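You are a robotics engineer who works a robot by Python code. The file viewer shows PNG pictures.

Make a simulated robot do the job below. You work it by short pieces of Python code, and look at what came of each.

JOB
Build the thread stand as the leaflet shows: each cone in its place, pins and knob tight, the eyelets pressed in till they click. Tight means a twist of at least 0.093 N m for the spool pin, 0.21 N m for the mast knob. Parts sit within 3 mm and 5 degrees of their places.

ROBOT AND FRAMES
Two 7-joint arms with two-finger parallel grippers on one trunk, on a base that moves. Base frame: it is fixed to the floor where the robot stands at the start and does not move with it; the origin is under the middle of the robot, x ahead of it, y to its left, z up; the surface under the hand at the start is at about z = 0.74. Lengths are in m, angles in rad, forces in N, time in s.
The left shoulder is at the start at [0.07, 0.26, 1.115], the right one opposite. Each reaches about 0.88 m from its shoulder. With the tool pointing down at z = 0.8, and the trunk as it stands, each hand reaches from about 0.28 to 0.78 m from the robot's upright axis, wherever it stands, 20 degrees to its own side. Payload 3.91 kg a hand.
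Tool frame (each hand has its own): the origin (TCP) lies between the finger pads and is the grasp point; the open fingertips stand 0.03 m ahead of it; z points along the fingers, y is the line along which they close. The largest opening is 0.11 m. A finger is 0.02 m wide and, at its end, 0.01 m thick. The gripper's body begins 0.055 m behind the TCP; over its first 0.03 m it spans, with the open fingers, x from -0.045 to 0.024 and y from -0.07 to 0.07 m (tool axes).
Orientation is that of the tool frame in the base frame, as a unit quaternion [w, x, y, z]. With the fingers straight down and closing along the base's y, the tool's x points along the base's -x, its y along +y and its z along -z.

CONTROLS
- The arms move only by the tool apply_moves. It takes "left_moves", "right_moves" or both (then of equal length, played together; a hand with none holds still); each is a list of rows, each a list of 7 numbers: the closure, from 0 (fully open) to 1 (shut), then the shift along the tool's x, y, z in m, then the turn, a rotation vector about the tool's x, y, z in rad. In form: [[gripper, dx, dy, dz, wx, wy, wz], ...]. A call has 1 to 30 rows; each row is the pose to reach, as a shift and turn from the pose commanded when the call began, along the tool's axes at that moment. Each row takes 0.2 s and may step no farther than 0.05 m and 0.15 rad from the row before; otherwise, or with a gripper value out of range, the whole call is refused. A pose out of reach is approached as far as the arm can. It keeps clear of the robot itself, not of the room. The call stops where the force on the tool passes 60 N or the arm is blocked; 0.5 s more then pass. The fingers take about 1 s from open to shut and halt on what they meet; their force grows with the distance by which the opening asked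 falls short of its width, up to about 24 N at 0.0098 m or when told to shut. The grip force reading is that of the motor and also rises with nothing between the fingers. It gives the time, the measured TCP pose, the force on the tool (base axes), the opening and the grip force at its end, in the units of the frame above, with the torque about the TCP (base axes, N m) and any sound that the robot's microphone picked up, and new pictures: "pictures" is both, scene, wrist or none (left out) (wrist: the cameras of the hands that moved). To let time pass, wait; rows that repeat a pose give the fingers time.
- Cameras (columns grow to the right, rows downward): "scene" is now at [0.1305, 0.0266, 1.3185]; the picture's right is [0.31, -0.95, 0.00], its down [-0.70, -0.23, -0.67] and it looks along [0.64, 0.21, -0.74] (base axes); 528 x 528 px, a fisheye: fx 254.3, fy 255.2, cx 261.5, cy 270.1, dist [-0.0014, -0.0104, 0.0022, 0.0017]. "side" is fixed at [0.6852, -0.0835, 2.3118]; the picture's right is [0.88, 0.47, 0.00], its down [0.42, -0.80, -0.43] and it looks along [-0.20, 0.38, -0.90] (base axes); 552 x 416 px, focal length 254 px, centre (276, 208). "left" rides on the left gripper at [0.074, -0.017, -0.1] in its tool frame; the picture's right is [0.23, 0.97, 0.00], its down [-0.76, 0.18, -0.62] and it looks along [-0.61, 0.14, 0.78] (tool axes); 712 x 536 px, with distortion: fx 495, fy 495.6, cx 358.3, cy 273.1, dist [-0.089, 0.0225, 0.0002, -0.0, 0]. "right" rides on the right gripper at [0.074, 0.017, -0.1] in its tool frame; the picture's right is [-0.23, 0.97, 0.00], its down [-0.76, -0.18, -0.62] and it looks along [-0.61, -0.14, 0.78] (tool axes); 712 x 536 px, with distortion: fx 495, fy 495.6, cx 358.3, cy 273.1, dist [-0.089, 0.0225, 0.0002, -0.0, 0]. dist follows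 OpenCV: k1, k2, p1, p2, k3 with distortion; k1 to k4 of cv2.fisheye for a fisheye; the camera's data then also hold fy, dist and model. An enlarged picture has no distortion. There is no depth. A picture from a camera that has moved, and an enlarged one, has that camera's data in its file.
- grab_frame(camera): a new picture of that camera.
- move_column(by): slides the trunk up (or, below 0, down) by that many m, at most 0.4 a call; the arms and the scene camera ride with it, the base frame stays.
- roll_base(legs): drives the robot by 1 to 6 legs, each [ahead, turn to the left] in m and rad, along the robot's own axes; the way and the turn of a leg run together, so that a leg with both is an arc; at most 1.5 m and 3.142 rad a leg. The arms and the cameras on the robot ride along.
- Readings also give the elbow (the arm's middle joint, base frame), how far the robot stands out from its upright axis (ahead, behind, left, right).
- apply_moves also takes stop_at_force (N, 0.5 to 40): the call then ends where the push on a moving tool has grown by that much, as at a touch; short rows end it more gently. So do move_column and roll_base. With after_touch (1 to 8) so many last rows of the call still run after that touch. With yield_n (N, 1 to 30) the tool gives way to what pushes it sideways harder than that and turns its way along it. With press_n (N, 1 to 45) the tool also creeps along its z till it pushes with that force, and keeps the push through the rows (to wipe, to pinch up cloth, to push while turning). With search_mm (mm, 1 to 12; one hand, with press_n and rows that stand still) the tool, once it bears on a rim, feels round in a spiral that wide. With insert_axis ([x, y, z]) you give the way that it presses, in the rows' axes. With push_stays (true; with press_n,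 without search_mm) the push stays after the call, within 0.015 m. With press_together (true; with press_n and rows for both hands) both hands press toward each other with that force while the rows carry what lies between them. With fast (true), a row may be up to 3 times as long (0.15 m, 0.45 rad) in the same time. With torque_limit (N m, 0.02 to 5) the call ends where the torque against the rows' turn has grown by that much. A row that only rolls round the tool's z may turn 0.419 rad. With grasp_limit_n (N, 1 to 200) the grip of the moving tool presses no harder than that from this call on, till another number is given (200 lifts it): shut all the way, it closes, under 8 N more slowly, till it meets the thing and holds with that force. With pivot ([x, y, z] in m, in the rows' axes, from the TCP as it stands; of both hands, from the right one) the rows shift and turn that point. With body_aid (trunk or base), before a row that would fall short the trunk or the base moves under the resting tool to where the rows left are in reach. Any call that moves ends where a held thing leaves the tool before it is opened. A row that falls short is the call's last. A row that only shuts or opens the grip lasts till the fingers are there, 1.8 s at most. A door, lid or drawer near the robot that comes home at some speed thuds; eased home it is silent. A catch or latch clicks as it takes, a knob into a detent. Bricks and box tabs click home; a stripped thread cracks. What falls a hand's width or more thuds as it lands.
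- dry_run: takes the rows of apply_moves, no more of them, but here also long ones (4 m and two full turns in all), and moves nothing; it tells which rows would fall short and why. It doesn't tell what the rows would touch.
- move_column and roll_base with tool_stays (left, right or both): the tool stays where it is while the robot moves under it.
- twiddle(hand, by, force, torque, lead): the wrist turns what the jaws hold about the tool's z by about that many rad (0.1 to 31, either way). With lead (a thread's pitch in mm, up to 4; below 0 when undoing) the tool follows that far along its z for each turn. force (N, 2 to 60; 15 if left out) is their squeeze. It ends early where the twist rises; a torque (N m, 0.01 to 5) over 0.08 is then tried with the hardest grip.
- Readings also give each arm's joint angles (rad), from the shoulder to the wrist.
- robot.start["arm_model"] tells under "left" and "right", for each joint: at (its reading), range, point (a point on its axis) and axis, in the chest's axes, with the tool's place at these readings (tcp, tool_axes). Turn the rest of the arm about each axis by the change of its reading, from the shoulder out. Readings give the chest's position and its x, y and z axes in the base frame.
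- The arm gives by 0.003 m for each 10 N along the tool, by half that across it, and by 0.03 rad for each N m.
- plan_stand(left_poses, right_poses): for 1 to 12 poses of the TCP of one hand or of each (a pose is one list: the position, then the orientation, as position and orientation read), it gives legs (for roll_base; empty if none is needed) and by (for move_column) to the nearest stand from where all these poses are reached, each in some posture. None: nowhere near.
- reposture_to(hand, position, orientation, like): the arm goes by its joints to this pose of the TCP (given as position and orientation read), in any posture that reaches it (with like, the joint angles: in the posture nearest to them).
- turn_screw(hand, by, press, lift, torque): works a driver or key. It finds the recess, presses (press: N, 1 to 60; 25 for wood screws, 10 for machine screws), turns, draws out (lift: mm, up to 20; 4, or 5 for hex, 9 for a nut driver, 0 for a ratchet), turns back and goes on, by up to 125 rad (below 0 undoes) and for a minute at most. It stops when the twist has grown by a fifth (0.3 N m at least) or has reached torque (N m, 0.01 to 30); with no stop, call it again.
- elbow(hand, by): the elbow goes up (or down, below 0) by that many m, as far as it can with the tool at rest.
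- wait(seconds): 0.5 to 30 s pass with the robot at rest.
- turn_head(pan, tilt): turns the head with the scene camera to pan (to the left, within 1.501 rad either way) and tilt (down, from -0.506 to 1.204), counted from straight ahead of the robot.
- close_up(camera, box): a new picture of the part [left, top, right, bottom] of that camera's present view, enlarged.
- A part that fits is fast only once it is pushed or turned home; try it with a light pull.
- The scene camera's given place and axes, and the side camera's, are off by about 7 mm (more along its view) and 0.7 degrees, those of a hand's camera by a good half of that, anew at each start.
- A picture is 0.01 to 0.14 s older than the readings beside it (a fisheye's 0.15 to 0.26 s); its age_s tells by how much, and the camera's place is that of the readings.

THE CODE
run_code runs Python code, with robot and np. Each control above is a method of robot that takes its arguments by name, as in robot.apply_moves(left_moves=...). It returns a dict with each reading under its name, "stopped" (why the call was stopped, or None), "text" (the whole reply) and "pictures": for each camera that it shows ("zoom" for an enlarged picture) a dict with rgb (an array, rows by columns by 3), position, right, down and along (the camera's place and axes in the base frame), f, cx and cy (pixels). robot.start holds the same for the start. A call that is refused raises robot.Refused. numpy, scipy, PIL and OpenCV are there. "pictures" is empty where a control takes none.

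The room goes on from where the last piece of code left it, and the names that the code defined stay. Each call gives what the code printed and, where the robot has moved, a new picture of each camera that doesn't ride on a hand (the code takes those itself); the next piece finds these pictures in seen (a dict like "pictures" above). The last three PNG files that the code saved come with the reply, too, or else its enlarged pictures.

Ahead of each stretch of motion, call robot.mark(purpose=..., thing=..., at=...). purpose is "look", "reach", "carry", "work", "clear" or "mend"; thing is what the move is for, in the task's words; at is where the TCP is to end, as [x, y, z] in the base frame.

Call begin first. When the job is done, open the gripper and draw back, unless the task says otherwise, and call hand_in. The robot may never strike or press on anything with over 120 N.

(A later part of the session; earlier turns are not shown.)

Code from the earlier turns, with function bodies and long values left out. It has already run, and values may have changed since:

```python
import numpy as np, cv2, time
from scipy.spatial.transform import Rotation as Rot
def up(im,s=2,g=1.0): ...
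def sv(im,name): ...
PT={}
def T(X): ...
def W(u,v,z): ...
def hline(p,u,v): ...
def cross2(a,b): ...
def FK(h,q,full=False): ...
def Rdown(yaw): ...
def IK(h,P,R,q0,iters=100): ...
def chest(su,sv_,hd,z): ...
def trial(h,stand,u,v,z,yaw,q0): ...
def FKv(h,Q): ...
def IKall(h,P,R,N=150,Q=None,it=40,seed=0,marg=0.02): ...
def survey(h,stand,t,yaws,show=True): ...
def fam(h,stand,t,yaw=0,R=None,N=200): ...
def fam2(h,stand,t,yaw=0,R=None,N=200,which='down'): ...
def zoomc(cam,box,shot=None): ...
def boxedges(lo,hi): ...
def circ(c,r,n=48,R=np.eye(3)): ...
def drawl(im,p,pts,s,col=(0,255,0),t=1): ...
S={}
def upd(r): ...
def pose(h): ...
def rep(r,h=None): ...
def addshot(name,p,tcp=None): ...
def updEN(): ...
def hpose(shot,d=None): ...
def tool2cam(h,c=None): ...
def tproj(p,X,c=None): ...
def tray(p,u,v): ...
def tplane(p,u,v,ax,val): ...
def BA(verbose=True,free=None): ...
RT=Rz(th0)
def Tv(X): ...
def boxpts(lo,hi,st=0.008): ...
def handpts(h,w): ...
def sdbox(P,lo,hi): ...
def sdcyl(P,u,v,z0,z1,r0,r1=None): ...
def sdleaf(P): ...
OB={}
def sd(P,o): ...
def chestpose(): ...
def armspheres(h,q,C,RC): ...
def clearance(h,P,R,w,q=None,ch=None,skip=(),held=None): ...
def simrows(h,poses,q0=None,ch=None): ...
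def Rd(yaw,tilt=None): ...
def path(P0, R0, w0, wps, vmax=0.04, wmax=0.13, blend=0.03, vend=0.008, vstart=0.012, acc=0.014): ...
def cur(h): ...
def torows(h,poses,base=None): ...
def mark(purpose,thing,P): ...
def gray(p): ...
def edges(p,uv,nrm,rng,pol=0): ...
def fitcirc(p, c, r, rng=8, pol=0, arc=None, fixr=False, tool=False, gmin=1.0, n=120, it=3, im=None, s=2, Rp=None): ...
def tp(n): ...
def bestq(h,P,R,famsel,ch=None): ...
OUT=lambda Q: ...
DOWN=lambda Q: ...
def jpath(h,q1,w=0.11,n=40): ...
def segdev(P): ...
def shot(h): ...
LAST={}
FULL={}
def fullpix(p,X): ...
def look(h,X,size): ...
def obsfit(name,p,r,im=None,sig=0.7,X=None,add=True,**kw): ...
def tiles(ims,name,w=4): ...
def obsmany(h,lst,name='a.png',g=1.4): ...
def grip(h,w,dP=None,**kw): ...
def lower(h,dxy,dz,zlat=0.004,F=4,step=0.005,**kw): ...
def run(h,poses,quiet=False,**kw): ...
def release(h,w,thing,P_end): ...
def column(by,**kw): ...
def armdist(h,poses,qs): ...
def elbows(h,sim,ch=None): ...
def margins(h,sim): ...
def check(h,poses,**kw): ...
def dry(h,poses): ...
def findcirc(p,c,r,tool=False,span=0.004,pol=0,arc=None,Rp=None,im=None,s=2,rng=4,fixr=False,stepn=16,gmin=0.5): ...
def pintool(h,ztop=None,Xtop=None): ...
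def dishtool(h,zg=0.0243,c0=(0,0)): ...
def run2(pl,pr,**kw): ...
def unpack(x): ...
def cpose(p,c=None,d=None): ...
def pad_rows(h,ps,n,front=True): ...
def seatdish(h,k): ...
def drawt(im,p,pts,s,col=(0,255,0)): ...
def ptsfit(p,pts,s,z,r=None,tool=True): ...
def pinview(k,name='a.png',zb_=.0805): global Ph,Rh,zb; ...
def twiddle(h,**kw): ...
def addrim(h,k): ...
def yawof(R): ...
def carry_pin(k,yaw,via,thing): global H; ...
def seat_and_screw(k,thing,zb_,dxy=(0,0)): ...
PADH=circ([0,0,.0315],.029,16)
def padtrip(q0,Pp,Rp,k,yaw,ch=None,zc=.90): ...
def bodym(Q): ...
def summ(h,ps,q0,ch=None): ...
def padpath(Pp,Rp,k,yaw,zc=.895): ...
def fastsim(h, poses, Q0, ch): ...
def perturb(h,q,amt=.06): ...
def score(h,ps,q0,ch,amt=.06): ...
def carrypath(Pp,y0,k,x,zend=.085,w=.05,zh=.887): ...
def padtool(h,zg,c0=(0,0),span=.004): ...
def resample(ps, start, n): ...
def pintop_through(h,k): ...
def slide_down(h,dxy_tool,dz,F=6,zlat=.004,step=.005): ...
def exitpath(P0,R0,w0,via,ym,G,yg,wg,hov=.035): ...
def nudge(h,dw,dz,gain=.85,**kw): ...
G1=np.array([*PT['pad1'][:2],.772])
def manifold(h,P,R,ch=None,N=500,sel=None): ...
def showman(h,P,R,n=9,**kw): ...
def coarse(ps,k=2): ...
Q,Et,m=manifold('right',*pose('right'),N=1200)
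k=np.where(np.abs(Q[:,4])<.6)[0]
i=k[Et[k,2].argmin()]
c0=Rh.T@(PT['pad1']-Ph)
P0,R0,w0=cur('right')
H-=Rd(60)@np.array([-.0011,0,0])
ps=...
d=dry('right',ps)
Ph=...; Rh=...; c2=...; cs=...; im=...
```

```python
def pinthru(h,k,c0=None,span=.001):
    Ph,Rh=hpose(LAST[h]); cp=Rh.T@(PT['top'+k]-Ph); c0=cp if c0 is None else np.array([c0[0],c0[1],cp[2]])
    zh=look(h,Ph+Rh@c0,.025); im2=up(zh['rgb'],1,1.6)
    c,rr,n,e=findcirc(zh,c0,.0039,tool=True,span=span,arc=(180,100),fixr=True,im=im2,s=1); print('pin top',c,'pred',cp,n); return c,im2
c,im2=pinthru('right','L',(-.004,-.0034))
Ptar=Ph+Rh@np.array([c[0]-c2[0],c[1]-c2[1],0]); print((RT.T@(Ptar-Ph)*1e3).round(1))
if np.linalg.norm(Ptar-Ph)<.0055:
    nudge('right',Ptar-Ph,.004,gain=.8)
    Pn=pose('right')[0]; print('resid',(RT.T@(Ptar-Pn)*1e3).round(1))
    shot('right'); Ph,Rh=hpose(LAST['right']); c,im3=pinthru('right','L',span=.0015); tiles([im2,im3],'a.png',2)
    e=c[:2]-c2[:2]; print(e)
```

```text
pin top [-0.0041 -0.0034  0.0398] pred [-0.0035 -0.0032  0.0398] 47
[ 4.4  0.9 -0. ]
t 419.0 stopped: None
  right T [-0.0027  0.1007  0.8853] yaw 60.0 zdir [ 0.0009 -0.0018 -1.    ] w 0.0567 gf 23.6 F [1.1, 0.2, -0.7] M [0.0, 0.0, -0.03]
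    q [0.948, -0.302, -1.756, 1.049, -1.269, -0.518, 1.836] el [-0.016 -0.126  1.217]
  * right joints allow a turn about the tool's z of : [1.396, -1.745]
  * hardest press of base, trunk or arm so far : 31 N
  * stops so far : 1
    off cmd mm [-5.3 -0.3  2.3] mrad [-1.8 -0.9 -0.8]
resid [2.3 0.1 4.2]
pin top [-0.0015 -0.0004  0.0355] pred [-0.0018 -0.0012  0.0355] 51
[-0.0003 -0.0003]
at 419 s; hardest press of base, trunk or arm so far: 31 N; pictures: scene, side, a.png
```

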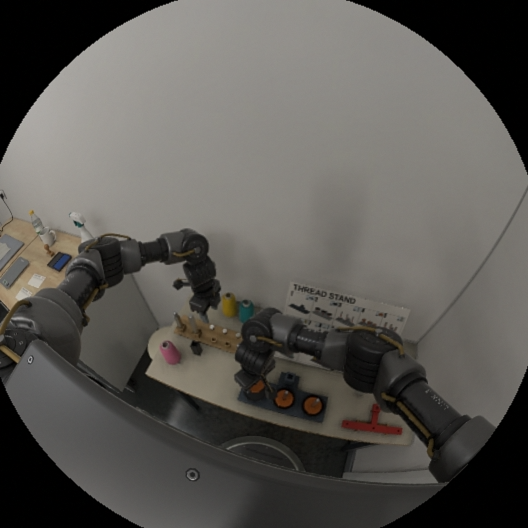

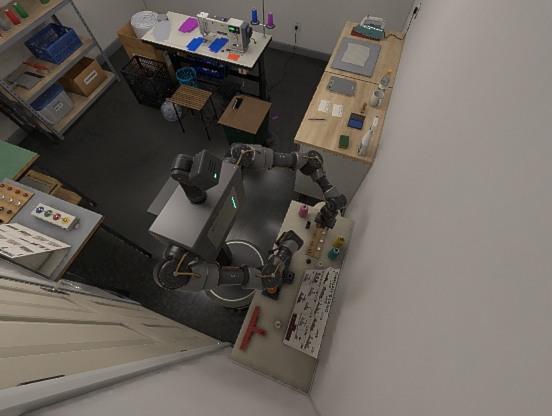

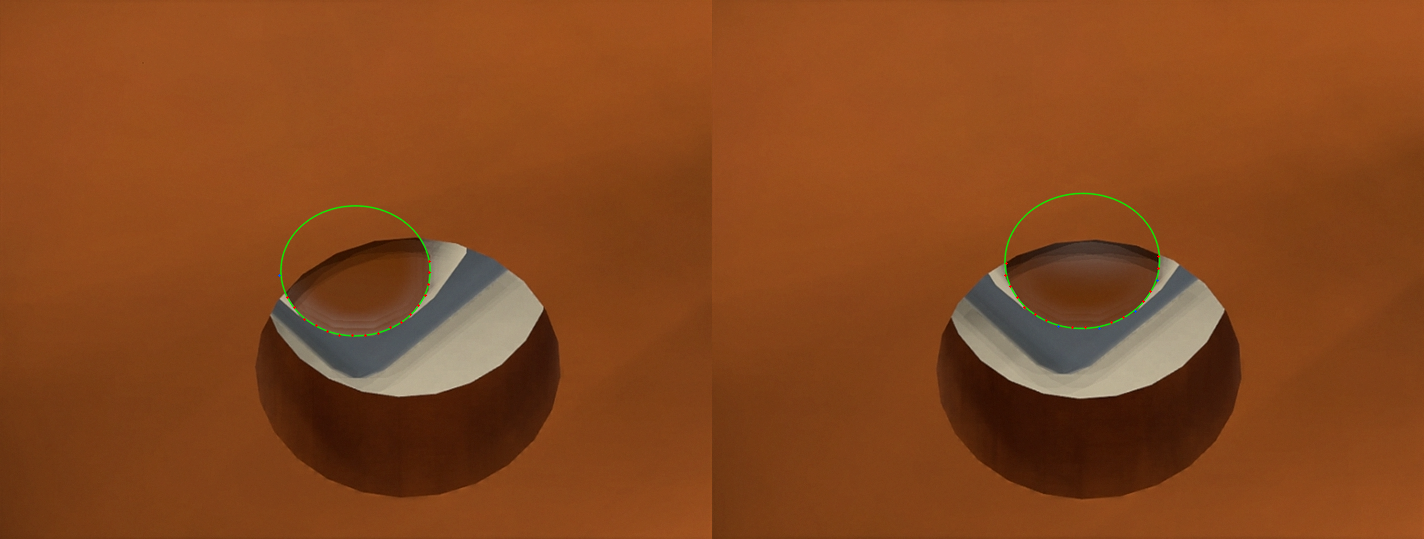

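```python
def chat(z):
    C,RC=chestpose(); C=C.copy(); C[2]=z; return C,RC
hp=handpts('left',.05)
for k,v in hp.items(): print(k,v.min(0).round(3),v.max(0).round(3),len(v))
for zt in (1.375,1.344):
    ch=chat(zt); print('=====',zt)
    for nm,P,y in (('holdR',W(.0995,-.2644,.785),90),('holdR up',W(.0995,-.2644,.85),90),('R hi',W(0,-.099,.90),90)):
        print(nm); showman('right',P,Rd(y),n=7,ch=ch,sel=lambda Q:Q[:,4]<.3)
    for nm,P,R in (('hold1',W(.222,.134,.79),Rd(-90)),('hold2',W(.29,.126,.79),Rd(-90,[-10,0,0])),('coneY',W(.292,.304,.84),Rd(-90))):
        print(nm,(RT.T@R)[:,2].round(2)); showman('left',P,R,n=5,ch=ch,sel=lambda Q:Q[:,4]<.3)
```

```text
finger [-0.012 -0.042 -0.055] [0.012 0.042 0.03 ] 588
body [-0.045 -0.07  -0.115] [ 0.03   0.07  -0.055] 1044
cam [ 0.055 -0.041 -0.135] [ 0.108  0.003 -0.089] 132
===== 1.375
holdR
   [ 1.32  0.3  -2.55  1.38 -0.5  -0.08  1.15] el [ 0.05 -0.36  1.26] m 0.02 b 0.80
   [ 1.14  0.45 -2.08  1.34 -0.81 -0.23  0.88] el [ 0.01 -0.41  1.21] m 0.48 b 0.93
   [ 0.95  0.51 -1.66  1.29 -1.02 -0.4   0.67] el [-0.02 -0.43  1.17] m 0.45 b 0.94
   [ 0.73  0.5  -1.19  1.24 -1.2  -0.64  0.45] el [-0.06 -0.42  1.12] m 0.27 b 0.84
   [ 0.56  0.42 -0.78  1.2  -1.32 -0.88  0.25] el [-0.1  -0.4   1.09] m 0.15 b 0.69
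   [ 0.4   0.27 -0.3   1.17 -1.37 -1.21 -0.04] el [-0.13 -0.36  1.05] m 0.09 b 0.47
   [ 0.21  0.04  0.1   1.34 -0.82 -1.54 -0.88] el [-0.19 -0.28  1.01] m 0.44 b 0.18
holdR up
   [ 1.48  0.34 -2.55  1.6  -0.57 -0.11  1.22] el [ 0.06 -0.38  1.32] m 0.02 b 0.84
   [ 1.25  0.53 -2.02  1.55 -0.95 -0.27  0.98] el [ 0.02 -0.44  1.25] m 0.52 b 1.03
   [ 0.95  0.58 -1.46  1.48 -1.27 -0.48  0.78] el [-0.03 -0.45  1.18] m 0.20 b 1.01
   [ 0.16  0.03 -0.1   1.62  0.22 -1.78 -1.71] el [-0.21 -0.27  1.01] m 0.23 b 0.16
   [ 0.17 -0.05  0.11  1.61 -0.31 -1.78 -1.38] el [-0.21 -0.25  1.01] m 0.22 b 0.08
   [ 0.34 -0.21  0.6   1.44 -1.45 -1.93 -0.68] el [-0.15 -0.21  1.03] m 0.02 b -0.03
R hi
   [ 1.59 -0.09 -2.55  1.92 -0.62 -0.27  1.85] el [ 0.08 -0.22  1.36] m 0.02 b 0.41
   [ 1.36  0.13 -2.14  1.89 -1.05 -0.37  1.7 ] el [ 0.07 -0.29  1.28] m 0.41 b 0.63
   [ 1.13  0.23 -1.78  1.85 -1.39 -0.5   1.6 ] el [ 0.04 -0.33  1.21] m 0.07 b 0.71
   [ 0.09  0.07 -0.68  1.93  0.28 -1.98 -1.17] el [-0.24 -0.27  1.  ] m 0.03 b 0.20
   [ 0.07  0.04 -0.63  1.93  0.2  -1.97 -1.14] el [-0.25 -0.26  1.  ] m 0.03 b 0.17
   [-0.03 -0.19 -0.25  1.92 -0.49 -1.99 -0.89] el [-0.28 -0.19  1.  ] m 0.02 b -0.06
hold1 [ 0.  0. -1.]
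   [ 0.99 -0.1  -1.17  0.1  -0.98 -0.45 -0.05] el [0.03 0.19 1.18] m 0.07 b 0.35
   [ 0.91 -0.01 -0.89  0.33 -0.96 -0.73 -0.13] el [0.02 0.23 1.16] m 0.29 b 0.42
   [ 0.82  0.02 -0.65  0.45 -0.89 -0.96 -0.29] el [0.   0.24 1.13] m 0.42 b 0.40
   [ 0.69 -0.   -0.39  0.62 -0.7  -1.19 -0.58] el [-0.03  0.24  1.1 ] m 0.40 b 0.33
   [ 0.57 -0.17 -0.14  0.77  0.29 -1.34 -1.62] el [-0.07  0.18  1.08] m 0.23 b 0.11
hold2 [ 0.   -0.17 -0.98]
  none
coneY [ 0.  0. -1.]
   [ 1.01  0.15 -0.24  0.09 -0.56 -1.01 -1.06] el [0.04 0.3  1.2 ] m 0.05 b 0.60
   [ 0.91  0.16 -0.14  0.3  -0.55 -1.15 -1.08] el [0.02 0.31 1.17] m 0.27 b 0.59
   [ 0.84  0.14 -0.04  0.44 -0.41 -1.26 -1.24] el [0.01 0.3  1.15] m 0.41 b 0.53
   [ 0.8   0.1   0.04  0.53 -0.18 -1.33 -1.48] el [0.   0.29 1.13] m 0.50 b 0.47
   [ 0.82  0.03  0.12  0.5   0.28 -1.31 -1.93] el [0.01 0.27 1.14] m 0.43 b 0.41
===== 1.344
holdR
   [ 1.39  0.32 -2.55  1.49 -0.53 -0.1   1.19] el [ 0.05 -0.37  1.25] m 0.02 b 0.82
   [ 1.19  0.49 -2.05  1.44 -0.88 -0.25  0.93] el [ 0.01 -0.42  1.2 ] m 0.52 b 0.99
   [ 0.96  0.55 -1.59  1.39 -1.12 -0.44  0.73] el [-0.02 -0.44  1.15] m 0.35 b 0.99
   [ 0.72  0.51 -1.09  1.33 -1.34 -0.68  0.53] el [-0.07 -0.43  1.1 ] m 0.12 b 0.86
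   [ 0.16  0.01 -0.08  1.51  0.23 -1.67 -1.73] el [-0.21 -0.27  0.98] m 0.33 b 0.14
   [ 0.31 -0.03  0.32  1.3  -1.44 -1.69 -0.45] el [-0.16 -0.27  0.99] m 0.03 b 0.14
holdR up
   [ 1.55  0.36 -2.55  1.68 -0.59 -0.11  1.25] el [ 0.06 -0.39  1.31] m 0.02 b 0.86
   [ 1.31  0.55 -2.02  1.63 -1.   -0.25  1.04] el [ 0.02 -0.44  1.24] m 0.47 b 1.05
   [ 1.03  0.6  -1.5   1.58 -1.31 -0.44  0.89] el [-0.02 -0.46  1.18] m 0.15 b 1.06
   [ 0.18  0.06 -0.15  1.7   0.29 -1.88 -1.73] el [-0.2  -0.28  0.98] m 0.12 b 0.19
   [ 0.17 -0.04  0.05  1.7  -0.15 -1.88 -1.5 ] el [-0.2  -0.25  0.98] m 0.13 b 0.09
   [ 0.31 -0.26  0.57  1.61 -1.16 -1.99 -0.96] el [-0.16 -0.19  1.  ] m 0.02 b -0.09
R hi
   [ 1.68 -0.11 -2.55  1.99 -0.6  -0.25  1.9 ] el [ 0.08 -0.21  1.36] m 0.02 b 0.39
   [ 1.59  0.   -2.38  1.98 -0.8  -0.28  1.84] el [ 0.08 -0.25  1.33] m 0.19 b 0.50
   [ 1.51  0.08 -2.24  1.97 -0.96 -0.31  1.8 ] el [ 0.08 -0.28  1.3 ] m 0.32 b 0.58
   [ 1.45  0.12 -2.15  1.97 -1.05 -0.33  1.78] el [ 0.07 -0.29  1.28] m 0.41 b 0.62
   [ 1.36  0.17 -2.    1.96 -1.21 -0.37  1.74] el [ 0.07 -0.31  1.25] m 0.26 b 0.67
   [ 1.28  0.21 -1.89  1.94 -1.32 -0.4   1.72] el [ 0.06 -0.32  1.23] m 0.14 b 0.71
   [ 1.19  0.23 -1.76  1.93 -1.45 -0.44  1.69] el [ 0.05 -0.33  1.2 ] m 0.02 b 0.73
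hold1 [ 0.  0. -1.]
   [ 1.14  0.04 -1.88  0.64 -1.03 -0.01  0.68] el [0.05 0.24 1.18] m 0.43 b 0.52
   [ 1.04  0.05 -1.45  0.53 -1.14 -0.33  0.39] el [0.04 0.24 1.16] m 0.33 b 0.51
   [ 0.94  0.06 -1.02  0.52 -1.15 -0.68  0.14] el [0.02 0.25 1.13] m 0.32 b 0.49
   [ 0.78  0.04 -0.53  0.63 -1.04 -1.11 -0.2 ] el [-0.01  0.25  1.09] m 0.43 b 0.41
   [ 0.55 -0.08 -0.18  0.93 -0.3  -1.48 -1.06] el [-0.07  0.22  1.04] m 0.32 b 0.19
hold2 [ 0.   -0.17 -0.98]
  none
coneY [ 0.  0. -1.]
   [ 1.1   0.18 -0.49  0.06 -0.88 -0.88 -0.72] el [0.06 0.3  1.2 ] m 0.02 b 0.65
   [ 0.97  0.21 -0.28  0.33 -0.88 -1.11 -0.74] el [0.03 0.32 1.16] m 0.29 b 0.65
   [ 0.93  0.21 -0.2   0.39 -0.84 -1.18 -0.79] el [0.03 0.32 1.15] m 0.36 b 0.64
   [ 0.85  0.18 -0.06  0.53 -0.72 -1.32 -0.95] el [0.01 0.32 1.12] m 0.49 b 0.58
   [ 0.76  0.03  0.07  0.71  0.3  -1.47 -1.93] el [-0.01  0.27  1.09] m 0.43 b 0.39
at 419 s; hardest press of base, trunk or arm so far: 31 N; pictures: none, as the robot has not moved
```

```python
def Rtl(yaw,t):
    # tilt about the closing axis; t>0 moves the wrist toward the camera side
    return Rd(yaw)@Rot.from_rotvec([0,-np.radians(t),0]).as_matrix()
print((RT.T@Rtl(90,-15))[:,2].round(2),(RT.T@Rtl(90,0))[:,0].round(2))
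A,ra=armspheres('right',np.array(S['right_joint angles']),*chestpose()); print(np.c_[A,ra].round(3))
q0=np.array(S['right_joint angles']); P0,R0,w0=cur('right')
for zt in (1.375,1.344):
    ch=chat(zt); dzt=1.4253-zt
    Pa=P0-[0,0,dzt]; Pb=P0.copy(); Pb[2]=.803
    pre=path(Pa,R0,w0,[(Pb,None,None)]) if abs(Pa[2]-.803)>.002 else [(Pb,R0,w0)]
    for yg,tl in ((60,0),(90,0),(90,-15),(60,-15),(0,0)):
        G=W(.0995,-.2644,.787); Rg=Rtl(yg,tl)
        p1=path(Pb,R0,.07,[(Pb+[0,0,.095],None,None,.018),(W(.07,-.15,.895),Rg,.056,.06),(G+[0,0,.07],None,None,.03),(G,None,None)])
        H=W(0,-.099,.905)
        p2=path(G,Rg,.03,[(G+[0,0,.11],None,None,.07),(H+[0,0,.008],None,None,.008),(H,None,None),(H-[0,0,.086],None,None)])
        ps=pre+p1+p2; print(zt,yg,tl); check('right',ps,q0=q0,ch=ch,skip=('holdR','pinL','pinR','dishL'),thr=.04)
```

```text
[-0.   -0.26 -0.97] [ 0. -1.  0.]
[[-0.3   -0.264  1.427  0.065]
 [-0.252 -0.241  1.392  0.066]
 [-0.205 -0.218  1.357  0.067]
 [-0.157 -0.195  1.322  0.068]
 [-0.11  -0.172  1.287  0.068]
 [-0.062 -0.149  1.252  0.069]
 [-0.015 -0.127  1.217  0.07 ]
 [-0.015 -0.127  1.217  0.06 ]
 [-0.007 -0.091  1.205  0.058]
 [ 0.002 -0.055  1.192  0.057]
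 [ 0.01  -0.019  1.179  0.055]
 [ 0.018  0.017  1.167  0.053]
 [ 0.027  0.053  1.154  0.052]
 [ 0.035  0.089  1.142  0.05 ]
 [-0.015 -0.127  1.217  0.085]
 [ 0.035  0.089  1.142  0.06 ]
 [-0.002  0.099  1.074  0.055]
 [-0.002  0.099  1.019  0.045]]
1.375 60 0
 check right 30 rows; ik err max 0.0001 q end [ 0.97  0.23 -1.78  1.6  -1.22 -0.6   1.83] | arm-rwall -13mm@20, finger-redarm 10mm@17, finger-pinM 17mm@7, finger-padR 17mm@29, finger-table 17mm@17, finger-plate 19mm@1, finger-dishR 19mm@29, finger-leaf 22mm@17, body-leaf 26mm@17, finger-dishM 39mm@1
   margins [1.85 0.07 0.77 0.64 0.01 1.41 0.86] elbow v -0.45 -0.12 z 1.16 1.22
1.375 90 0
 check right 30 rows; ik err max 0.0001 q end [ 0.97  0.23 -1.78  1.6  -1.22 -0.6   1.31] | arm-rwall -12mm@20, finger-redarm 10mm@17, finger-pinM 17mm@7, finger-padR 17mm@29, finger-table 17mm@17, finger-plate 19mm@1, finger-dishR 19mm@29, finger-leaf 22mm@17, body-leaf 37mm@17, finger-dishM 39mm@1
   margins [1.83 0.07 0.77 0.64 0.01 1.41 1.13] elbow v -0.45 -0.12 z 1.16 1.23
1.375 90 -15
 check right 30 rows; ik err max 0.0001 q end [ 1.13 -0.04 -2.12  1.46 -1.29 -0.39  1.61] | finger-redarm 10mm@17, finger-pinM 15mm@7, finger-padR 15mm@29, finger-table 15mm@17, finger-dishR 18mm@29, finger-plate 19mm@1, finger-leaf 21mm@17, body-leaf 30mm@17, body-pinM 38mm@29, finger-dishM 39mm@1
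   margins [1.68 0.06 0.45 0.76 0.01 1.51 1.12] elbow v -0.38 -0.11 z 1.16 1.26
1.375 60 -15
 check right 30 rows; ik err max 0.0001 q end [ 1.11 -0.   -2.04  1.39 -1.29 -0.28  1.99] | finger-redarm 7mm@17, body-leaf 13mm@17, finger-padR 15mm@29, finger-table 15mm@17, finger-pinM 16mm@7, finger-dishR 18mm@29, finger-plate 19mm@1, finger-leaf 24mm@17, body-pinM 25mm@29, finger-dishM 39mm@1
   margins [1.7  0.06 0.53 0.83 0.01 1.51 0.8 ] elbow v -0.38 -0.11 z 1.16 1.25
1.375 0 0
 check right 30 rows; ik err max 0.0255 q end [ 0.89  0.25 -1.65  1.58 -1.31 -0.66  2.83] | arm-rwall -13mm@20, finger-padR 17mm@29, finger-table 17mm@17, finger-plate 19mm@1, finger-dishR 19mm@29, finger-pinM 20mm@7, body-pinM 34mm@29, finger-dishM 39mm@1, finger-redarm 39mm@17
   margins [1.89 0.07 0.77 0.69 0.01 1.34 0.01] elbow v -0.45 -0.12 z 1.14 1.21
1.344 60 0
 check right 29 rows; ik err max 0.0001 q end [ 1.05  0.23 -1.83  1.7  -1.26 -0.55  1.96] | arm-rwall -18mm@19, finger-redarm 10mm@16, finger-pinM 17mm@6, finger-padR 17mm@28, finger-table 17mm@16, finger-plate 19mm@0, finger-dishR 19mm@28, finger-leaf 22mm@16, body-leaf 26mm@16, finger-dishM 39mm@0
   margins [1.75 0.09 0.74 0.55 0.01 1.46 0.75] elbow v -0.46 -0.12 z 1.14 1.22
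1.344 90 0
 check right 29 rows; ik err max 0.0001 q end [ 1.05  0.23 -1.83  1.71 -1.26 -0.55  1.44] | arm-rwall -17mm@19, finger-redarm 10mm@16, finger-pinM 17mm@6, finger-padR 17mm@28, finger-table 17mm@16, finger-plate 19mm@0, finger-dishR 19mm@28, finger-leaf 22mm@16, body-leaf 37mm@16, finger-dishM 39mm@0
   margins [1.73 0.09 0.74 0.55 0.01 1.46 1.02] elbow v -0.46 -0.12 z 1.14 1.23
1.344 90 -15
 check right 29 rows; ik err max 0.0001 q end [ 1.2  -0.04 -2.12  1.58 -1.32 -0.35  1.7 ] | finger-redarm 10mm@16, finger-pinM 15mm@6, finger-padR 15mm@28, finger-table 15mm@16, finger-dishR 18mm@28, finger-plate 19mm@0, finger-leaf 21mm@16, body-leaf 30mm@16, body-pinM 38mm@28, finger-dishM 39mm@0
   margins [1.59 0.05 0.44 0.67 0.01 1.5  1.  ] elbow v -0.38 -0.11 z 1.14 1.26
1.344 60 -15
 check right 29 rows; ik err max 0.0001 q end [ 1.18  0.01 -2.04  1.51 -1.32 -0.24  2.08] | finger-redarm 7mm@16, body-leaf 13mm@16, finger-padR 15mm@28, finger-table 15mm@16, finger-pinM 16mm@6, finger-dishR 18mm@28, finger-plate 19mm@0, finger-leaf 24mm@16, body-pinM 25mm@28, finger-dishM 39mm@0
   margins [1.62 0.06 0.52 0.74 0.01 1.5  0.73] elbow v -0.38 -0.11 z 1.14 1.25
1.344 0 0
 check right 29 rows; ik err max 0.0402 q end [ 0.93  0.25 -1.62  1.68 -1.42 -0.64  2.95] | arm-rwall -19mm@19, finger-padR 17mm@28, finger-table 17mm@16, finger-plate 19mm@0, finger-dishR 19mm@28, finger-pinM 20mm@6, body-pinM 34mm@28, finger-dishM 39mm@0, finger-redarm 39mm@16
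   margins [1.79 0.09 0.81 0.62 0.01 1.37 0.01] elbow v -0.46 -0.12 z 1.12 1.21
at 419 s; hardest press of base, trunk or arm so far: 31 N; pictures: none, as the robot has not moved
```

```python
Pl,Rl,wl=cur('left'); ql=np.array(S['left_joint angles'])
check('left',[(Pl-[0,0,.081],Rl,wl)],q0=ql,ch=chat(1.4253-.081),thr=.06)
r=column(-.081,stop_at_force=9); rep(r)
shot('right'); sv(FULL['right']['rgb'],'r.png')
```

```text
check left 1 rows; ik err max 0.0000 q end [ 1.06  0.65 -1.45  1.34 -1.28 -0.34  0.54] | finger-sleeve 41mm@0, body-mastLo 45mm@0, finger-mastLo 51mm@0, finger-eye2 56mm@0, cam-mastLo 56mm@0, finger-eye3 58mm@0
   margins [1.91 1.05 1.12 1.17 0.19 1.66 2.46] elbow v 0.46 0.46 z 1.19 1.19
column None [0.2012, 0.1658, 1.3474]
t 424.7 stopped: None
  left T [0.1595 0.311  0.8554] yaw -95.0 zdir [ 0.0025 -0.0031 -1.    ] w 0.0495 gf 0.1 F [0.1, 0.1, -0.3] M [0.05, -0.02, 0.01]
    q [1.054, 0.654, -1.449, 1.346, -1.271, -0.347, 0.541] el [-0.008  0.46   1.193]
  right T [-0.0018  0.0998  0.8049] yaw 60.0 zdir [ 0.0027 -0.0009 -1.    ] w 0.0567 gf 23.7 F [3.2, 2.6, 1.3] M [0.06, -0.08, -0.01]
    q [0.955, -0.304, -1.77, 1.056, -1.262, -0.506, 1.847] el [-0.015 -0.125  1.138]
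  * hardest press of base, trunk or arm so far : 31 N
  * stops so far : 1
at 425 s; hardest press of base, trunk or arm so far: 31 N; pictures: scene, side, r.png
```

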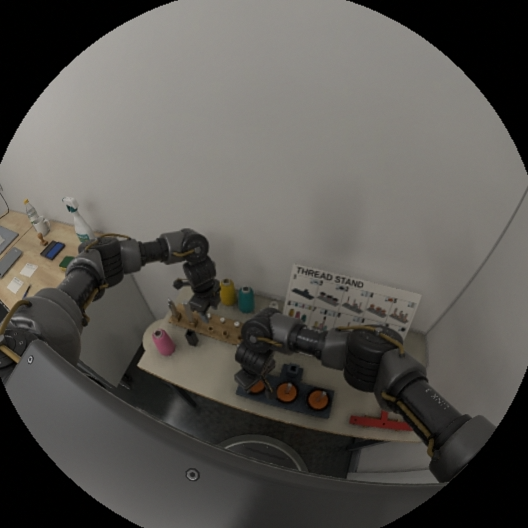

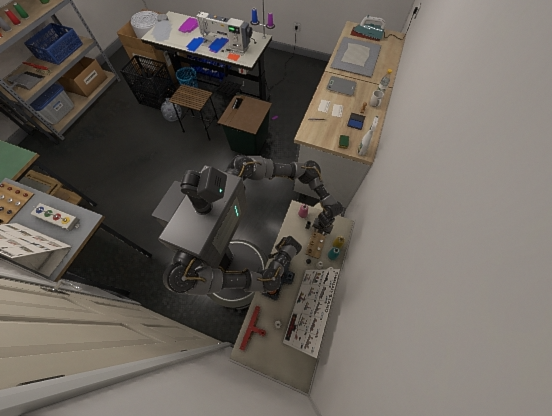

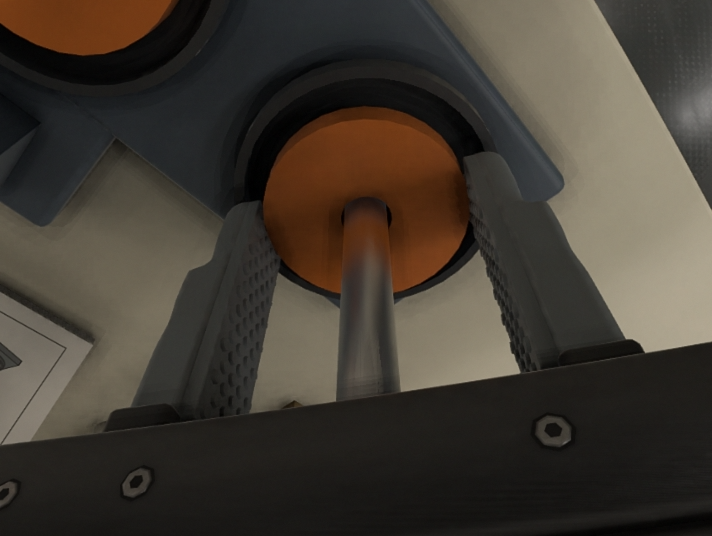

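```python
mark('clear','orange pad',pose('right')[0])
r=grip('right',.07)
shot('right'); c2,cs,im=padtool('right',.033); Ph,Rh=hpose(LAST['right']); print(T(Ph+Rh@cs)); sv(FULL['right']['rgb'],'r.png')
OB['padL']=('cyl',*tp('topL')[:2],.76,.773,.029,.029)
P0,R0,w0=cur('right'); Pl,Rl,wl=cur('left'); print(T(P0),T(Pl))
GR=np.array([*PT['holdR'][:2],.789]); RgR=Rtl(90,-15)
pr=path(P0,R0,w0,[(np.array([*pose('right')[0][:2],.898]),None,None,.018),(W(.06,-.12,.90),RgR,.05,.06),(GR+[0,0,.08],None,None,.025),(GR+[0,0,.045],None,None)],vend=.005)
print(len(pr),dry('right',pr)); check('right',pr,thr=.03)
G1=np.array([*PT['hold1'][:2],.790]); Rg1=Rtl(-90,8)
pl=path(Pl,Rl,wl,[(W(.19,.17,.86),Rg1,.048,.04),(G1+[0,0,.045],None,None)],vend=.005)
print(len(pl),dry('left',pl)); check('left',pl+[(G1,Rg1,.048)],thr=.03)
```

```text
t 425.2 stopped: None
  right T [-0.0038  0.0996  0.8041] yaw 60.0 zdir [ 0.0009 -0.0018 -1.    ] w 0.0697 gf 0.1 F [0.3, 0.5, 0.8] M [-0.01, -0.02, 0.0]
    q [0.953, -0.304, -1.772, 1.058, -1.262, -0.508, 1.848] el [-0.015 -0.126  1.14 ]
  * right joints allow a turn about the tool's z of : [1.396, -1.745]
  * hardest press of base, trunk or arm so far : 31 N
  * stops so far : 1
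    off cmd mm [-6.5 -1.4  2.1] mrad [-1.8 -0.9 -0.8]
pad in tool [-0.0036 -0.0011  0.033 ] hole [-0.0035 -0.0011  0.033 ] r 29.56 7.29 by size [-0.002  -0.0008  0.0306] 54 71
[-0.0018  0.1007  0.7731]
[0.0027 0.101  0.802 ] [0.16  0.31  0.854]
15 (0, 'every row is in reach')
 check right 15 rows; ik err max 0.0001 q end [ 1.27  0.36 -2.06  1.5  -1.21 -0.34  1.19] | finger-holdR 13mm@14, finger-pinM 17mm@5, finger-padL 18mm@0, finger-pinR 21mm@7, finger-dishL 21mm@0, body-pinL 26mm@0, finger-pinL 27mm@0
   margins [1.63 0.05 0.51 0.86 0.01 1.52 1.  ] elbow v -0.38 -0.11 z 1.15 1.25
8 (0, 'every row is in reach')
 check left 9 rows; ik err max 0.0000 q end [ 1.04  0.13 -1.5   0.63 -1.07 -0.17  0.42] | finger-hold1 6mm@8, finger-hold2 12mm@8, body-leaf 16mm@7, finger-table 19mm@8, finger-knob 19mm@8, arm-leaf 34mm@8
   margins [1.88 0.53 1.06 0.59 0.19 1.67 2.34] elbow v 0.27 0.45 z 1.16 1.19
at 425 s; hardest press of base, trunk or arm so far: 31 N; pictures: scene, side, r.png
```

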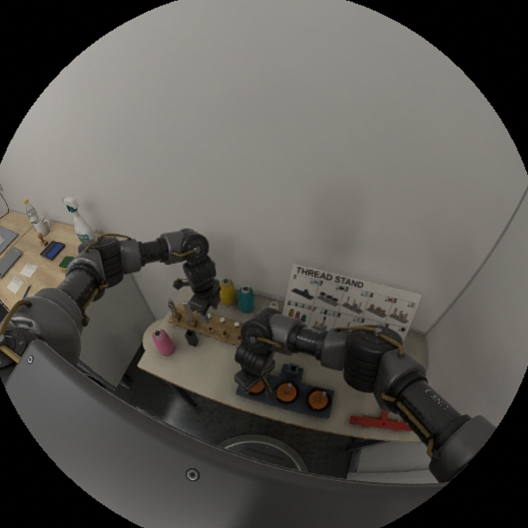

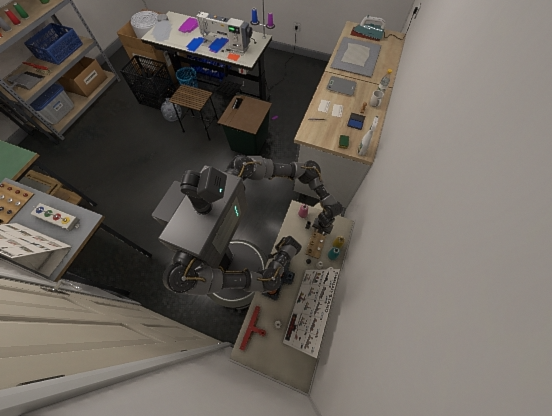

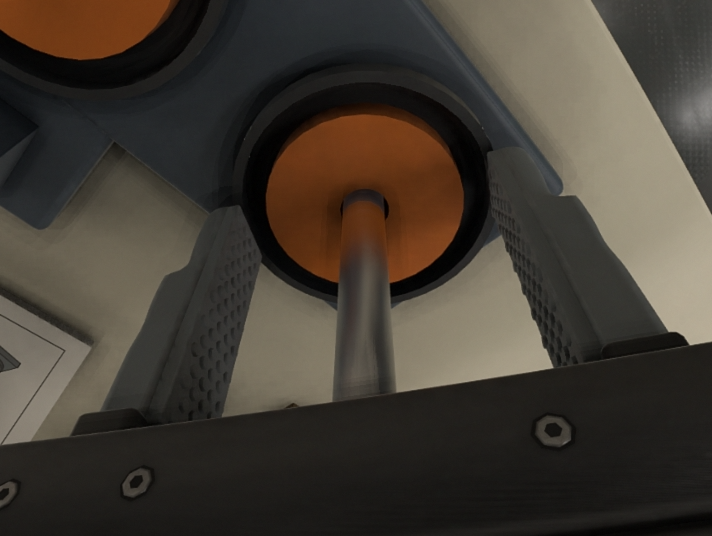

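```python
def gpose(axis_xy,zc,R,zt=.015):
    # TCP so that the part's axis, at height zc, passes through tool point (0,0,zt)
    return np.array([axis_xy[0],axis_xy[1],zc])-R@np.array([0,0,zt])
GR=gpose(PT['holdR'],.774,RgR); G1=gpose(PT['hold1'],.775,Rg1); print(T(GR),T(G1))
pr=path(P0,R0,w0,[(np.array([*pose('right')[0][:2],.90]),None,None,.018),(W(.06,-.12,.905),RgR,.052,.06),(GR+[0,0,.08],None,None,.025),(GR+[0,0,.045],None,None)],vend=.005)
pl=path(Pl,Rl,wl,[(W(.19,.18,.86),Rg1,.048,.04),(G1+[0,0,.045],None,None)],vend=.005)
pl=[(Pl,Rl,wl)]*3+resample(pl,(Pl,Rl,wl),len(pr)-3)
t=robot.dry_run(left_moves=torows('left',pl),right_moves=torows('right',pr))['text']; print(t)
check('right',pr,thr=.025); check('left',pl,thr=.025)
if 'every row' in t:
    mark('reach','cone holders',GR)
    r=run2(pl,pr)
    def holdtop(h,c0,span=.004,name=None):
        z=look(h,c0,.05); im=up(z['rgb'],1,1.3)
        c1,r1,n1,e1=findcirc(z,c0,.0148,span=span,im=im,s=1,rng=6)
        c2,r2,n2,e2=fitcirc(z,c1,.007,im=im,s=1,rng=6)
        print(h,'top',T(c1).round(4),'r %.2f'%(r1*1e3),n1,'hole',T(c2).round(4),'r %.2f'%(r2*1e3),n2); return c1,r1,c2,im
    shot('right'); shot('left')
    cR,rR,_,i1=holdtop('right',PT['holdR']); cL,rL,_,i2=holdtop('left',PT['hold1'])
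    tiles([i1,i2,FULL['right']['rgb'],FULL['left']['rgb']],'a.png',2)
```

```text
[ 0.0995 -0.2605  0.7885] [0.2218 0.1364 0.7899]
every row is in reach
 check right 15 rows; ik err max 0.0000 q end [ 1.28  0.35 -2.06  1.5  -1.21 -0.34  1.2 ] | finger-holdR 14mm@14, finger-padL 18mm@0, finger-pinM 21mm@5, finger-dishL 21mm@0, finger-pinR 25mm@7
   margins [1.62 0.05 0.5  0.86 0.01 1.52 1.  ] elbow v -0.38 -0.11 z 1.15 1.25
 check left 15 rows; ik err max 0.0000 q end [ 1.08  0.22 -1.45  0.85 -1.17 -0.24  0.54] | finger-hold1 13mm@14, body-leaf 19mm@14, finger-hold2 22mm@14
   margins [1.88 0.62 1.11 0.82 0.19 1.66 2.35] elbow v 0.3 0.46 z 1.17 1.19
t 428.8 stopped: None
  left T [0.2192 0.1376 0.8356] yaw -90.3 zdir [-0.0007 -0.1385 -0.9904] w 0.0484 gf 0.1 F [0.6, 0.0, -0.1] M [-0.02, 0.01, 0.0]
    q [1.08, 0.225, -1.445, 0.869, -1.176, -0.243, 0.541] el [0.045 0.306 1.173]
  right T [ 0.0948 -0.2606  0.8333] yaw 90.2 zdir [ 0.001  -0.2557 -0.9668] w 0.0515 gf 0.0 F [0.0, 0.3, -0.2] M [-0.02, 0.01, -0.02]
    q [1.337, 0.323, -2.196, 1.538, -1.115, -0.29, 1.255] el [ 0.051 -0.365  1.247]
  * left joints allow a turn about the tool's z of : [4.189, -5.411]
  * right joints allow a turn about the tool's z of : [1.92, -4.363]
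  * hardest press of base, trunk or arm so far : 31 N
  * stops so far : 1
right top [ 0.0994 -0.2648  0.7947] r 14.70 114 hole [ 0.0994 -0.2648  0.7947] r 7.14 113
left top [0.2214 0.1334 0.7947] r 14.72 114 hole [0.2214 0.1334 0.7947] r 7.14 120
at 429 s; hardest press of base, trunk or arm so far: 31 N; pictures: scene, side, a.png
```

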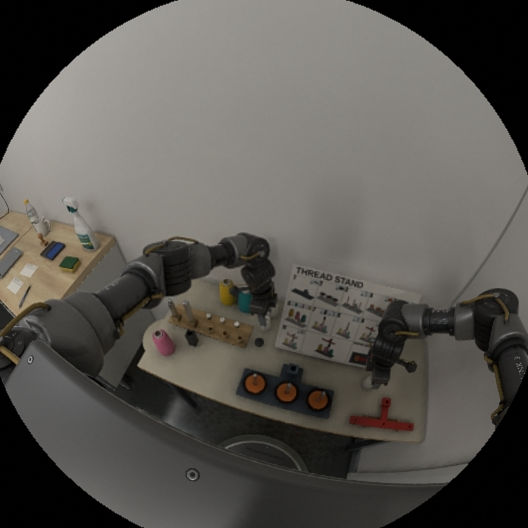

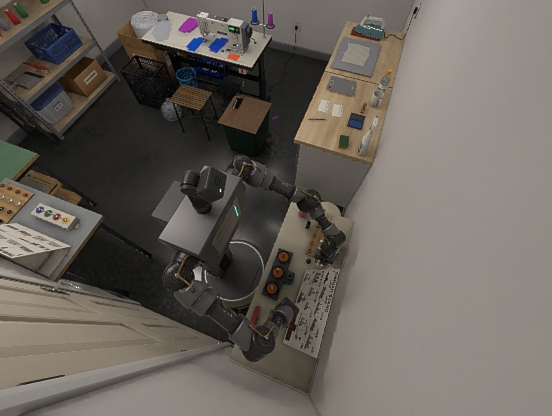

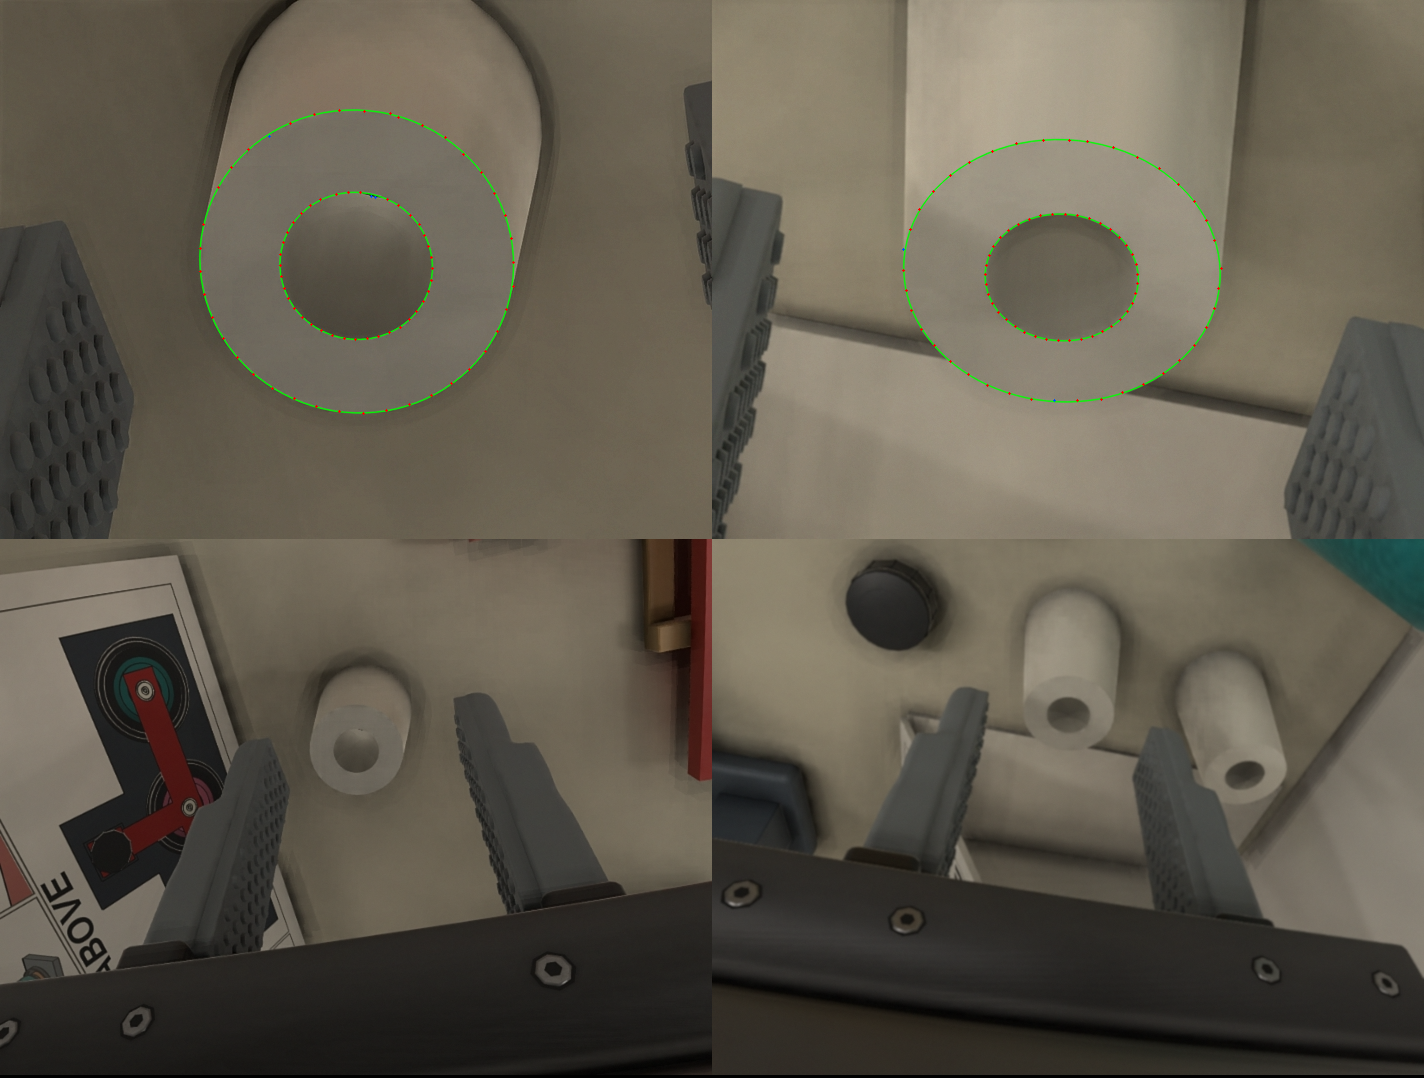

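```python
def corr(h,Ptar,gain=.9):
    Ph,Rh=hpose(LAST[h]); P,R,w=cur(h); d=Ptar-Ph; d[:2]*=gain; return P+d
def downpath(h,Pend,zlat=.012,vend=.004,**kw):
    P,R,w=cur(h); m=Pend.copy(); m[2]=P[2]-zlat
    return path(P,R,w,[(m,None,None,.006),(Pend,None,None)],vend=vend,**kw)
eR=corr('right',gpose(cR,.774,hpose(LAST['right'])[1])); eL=corr('left',gpose(cL,.775,hpose(LAST['left'])[1]))
pr=downpath('right',eR); pl=downpath('left',eL); n=max(len(pr),len(pl))
pr=resample(pr,cur('right'),n); pl=resample(pl,cur('left'),n); print(n,T(eR),T(eL))
t=robot.dry_run(left_moves=torows('left',pl),right_moves=torows('right',pr))['text']; print(t)
if 'every row' in t:
    r=run2(pl,pr)
    shot('right'); shot('left')
    cR,rR,_,i1=holdtop('right',cR); cL,rL,_,i2=holdtop('left',cL)
    for h,c in (('right',cR),('left',cL)):
        Ph,Rh=hpose(LAST[h]); print(h,'axis at z .775 in tool',Rh.T@(np.array([c[0],c[1],.775])-Ph))
    tiles([i1,i2,FULL['right']['rgb'],FULL['left']['rgb']],'a.png',2)
```

```text
4 [ 0.1036 -0.2601  0.7885] [0.2224 0.134  0.7895]
every row is in reach
t 430.0 stopped: None
  left T [0.2226 0.1349 0.7922] yaw -90.4 zdir [-0.0008 -0.1384 -0.9904] w 0.0484 gf 0.0 F [-0.3, -0.5, 0.4] M [0.04, 0.0, 0.02]
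    q [1.038, 0.129, -1.499, 0.628, -1.072, -0.169, 0.408] el [0.037 0.272 1.158]
  right T [ 0.1009 -0.2605  0.7887] yaw 90.2 zdir [-0.0004 -0.2569 -0.9664] w 0.0515 gf 0.1 F [0.4, 0.1, 0.5] M [-0.01, 0.02, 0.0]
    q [1.223, 0.297, -2.157, 1.361, -1.073, -0.311, 1.131] el [ 0.041 -0.355  1.206]
  * left joints allow a turn about the tool's z of : [4.189, -5.061]
  * right joints allow a turn about the tool's z of : [2.094, -4.363]
  * hardest press of base, trunk or arm so far : 31 N
  * stops so far : 1
right top [ 0.0994 -0.2649  0.7947] r 14.63 111 hole [ 0.0994 -0.2649  0.7947] r 7.10 106
left top [0.2215 0.1329 0.7947] r 14.82 111 hole [0.2215 0.1329 0.7947] r 7.18 114
right axis at z .775 in tool [0.0001 0.0016 0.0147]
left axis at z .775 in tool [-0.0005 -0.0009  0.0165]
at 430 s; hardest press of base, trunk or arm so far: 31 N; pictures: scene, side, a.png
```

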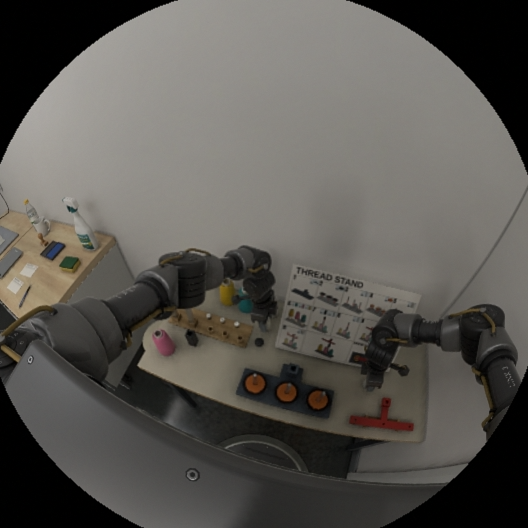

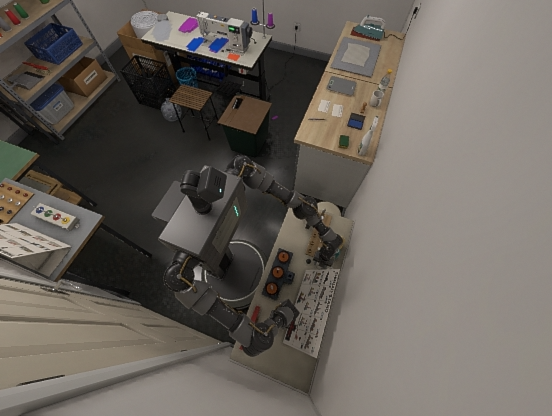

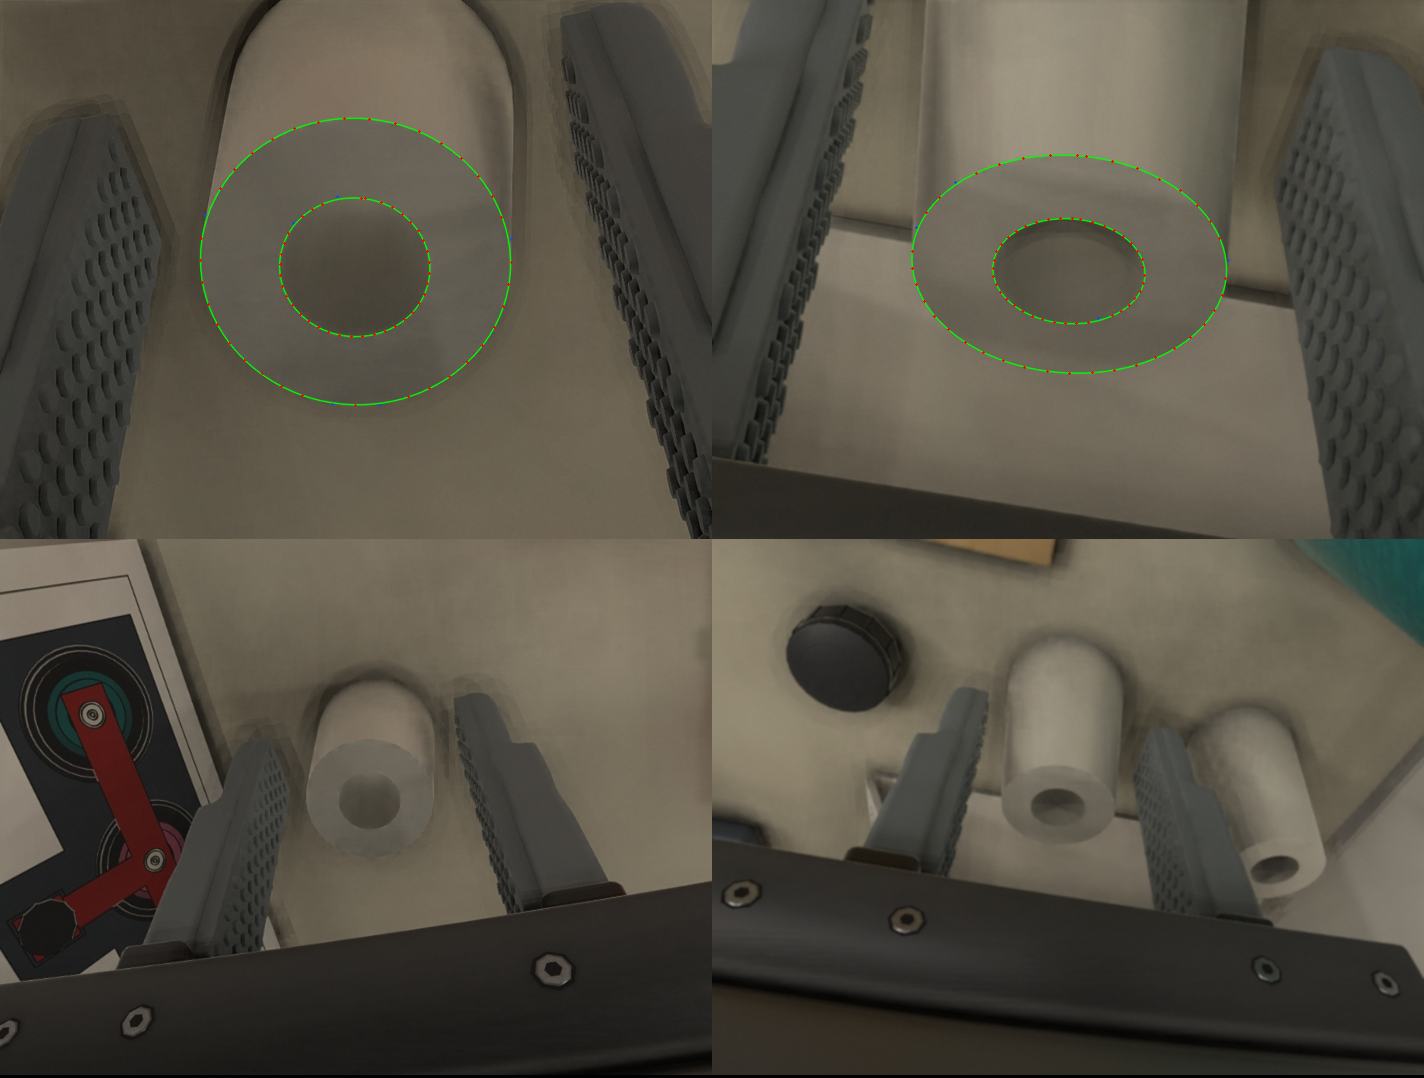

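```python
PR,RR,_=cur('right'); PL,RL,_=cur('left')
r=run2([(PL,RL,.022)],[(PR,RR,.022)])
shot('right'); shot('left')
HELD={}
def holdaxis(h,ctop,up_w=np.array([0,0,1.])):
    # top circle (full fit, depth by size) and bottom circle (near arc); returns both in the tool frame
    Ph,Rh=hpose(LAST[h]); z=look(h,ctop-up_w*.02,.085); im=up(z['rgb'],1,1.3); o=cpose(z)[0]
    c1,r1,n1,e1=findcirc(z,ctop,.0147,span=.003,im=im,s=1,rng=5)
    c1=o+(c1-o)*.0147/r1
    d=o-c1; mid=np.degrees(np.arctan2(d[1],d[0]))
    c2,r2,n2,e2=findcirc(z,c1-up_w*.0547,RB,span=.002,arc=(mid,80),fixr=True,im=im,s=1,rng=5)
    a=(c1-c2)/np.linalg.norm(c1-c2)
    print(h,'top',T(c1),'r %.2f'%(r1*1e3),'bottom',T(c2),n2,'axis',(RT.T@a).round(3))
    HELD[h]=(Rh.T@(c1-Ph),Rh.T@(c2-Ph)); return im
RB=.019
i1=holdaxis('right',cR); i2=holdaxis('left',cL); tiles([i1,i2],'a.png',2); print(HELD)
```

```text
t 430.8 stopped: None
  left T [0.2227 0.135  0.7921] yaw -89.8 zdir [ 0.0012 -0.14   -0.9902] w 0.0335 gf 24.1 F [0.0, -0.5, 0.3] M [0.02, 0.02, 0.01]
    q [1.037, 0.129, -1.496, 0.627, -1.07, -0.171, 0.415] el [0.035 0.271 1.156]
  right T [ 0.1006 -0.2602  0.7885] yaw 90.2 zdir [-0.0004 -0.2569 -0.9664] w 0.0332 gf 24.2 F [0.1, -0.9, 0.3] M [0.0, -0.01, -0.01]
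    q [1.223, 0.297, -2.157, 1.36, -1.073, -0.311, 1.131] el [ 0.037 -0.355  1.204]
  * left joints allow a turn about the tool's z of : [4.189, -5.061]
  * right joints allow a turn about the tool's z of : [2.094, -4.363]
  * hardest press of base, trunk or arm so far : 31 N
  * stops so far : 1
right top [ 0.1007 -0.2648  0.7945] r 14.67 bottom [ 0.1021 -0.2668  0.7398] 31 axis [-0.025  0.036  0.999]
left top [0.2231 0.1327 0.7957] r 14.87 bottom [0.2228 0.1325 0.741 ] 31 axis [0.007 0.003 1.   ]
{'right': (array([ 0.0054,  0.0001, -0.0043]), array([-0.0067, -0.0014,  0.0491])), 'left': (array([-0.0027,  0.    , -0.0037]), array([ 0.0047, -0.0003,  0.0505]))}
at 431 s; hardest press of base, trunk or arm so far: 31 N; pictures: scene, side, a.png
```

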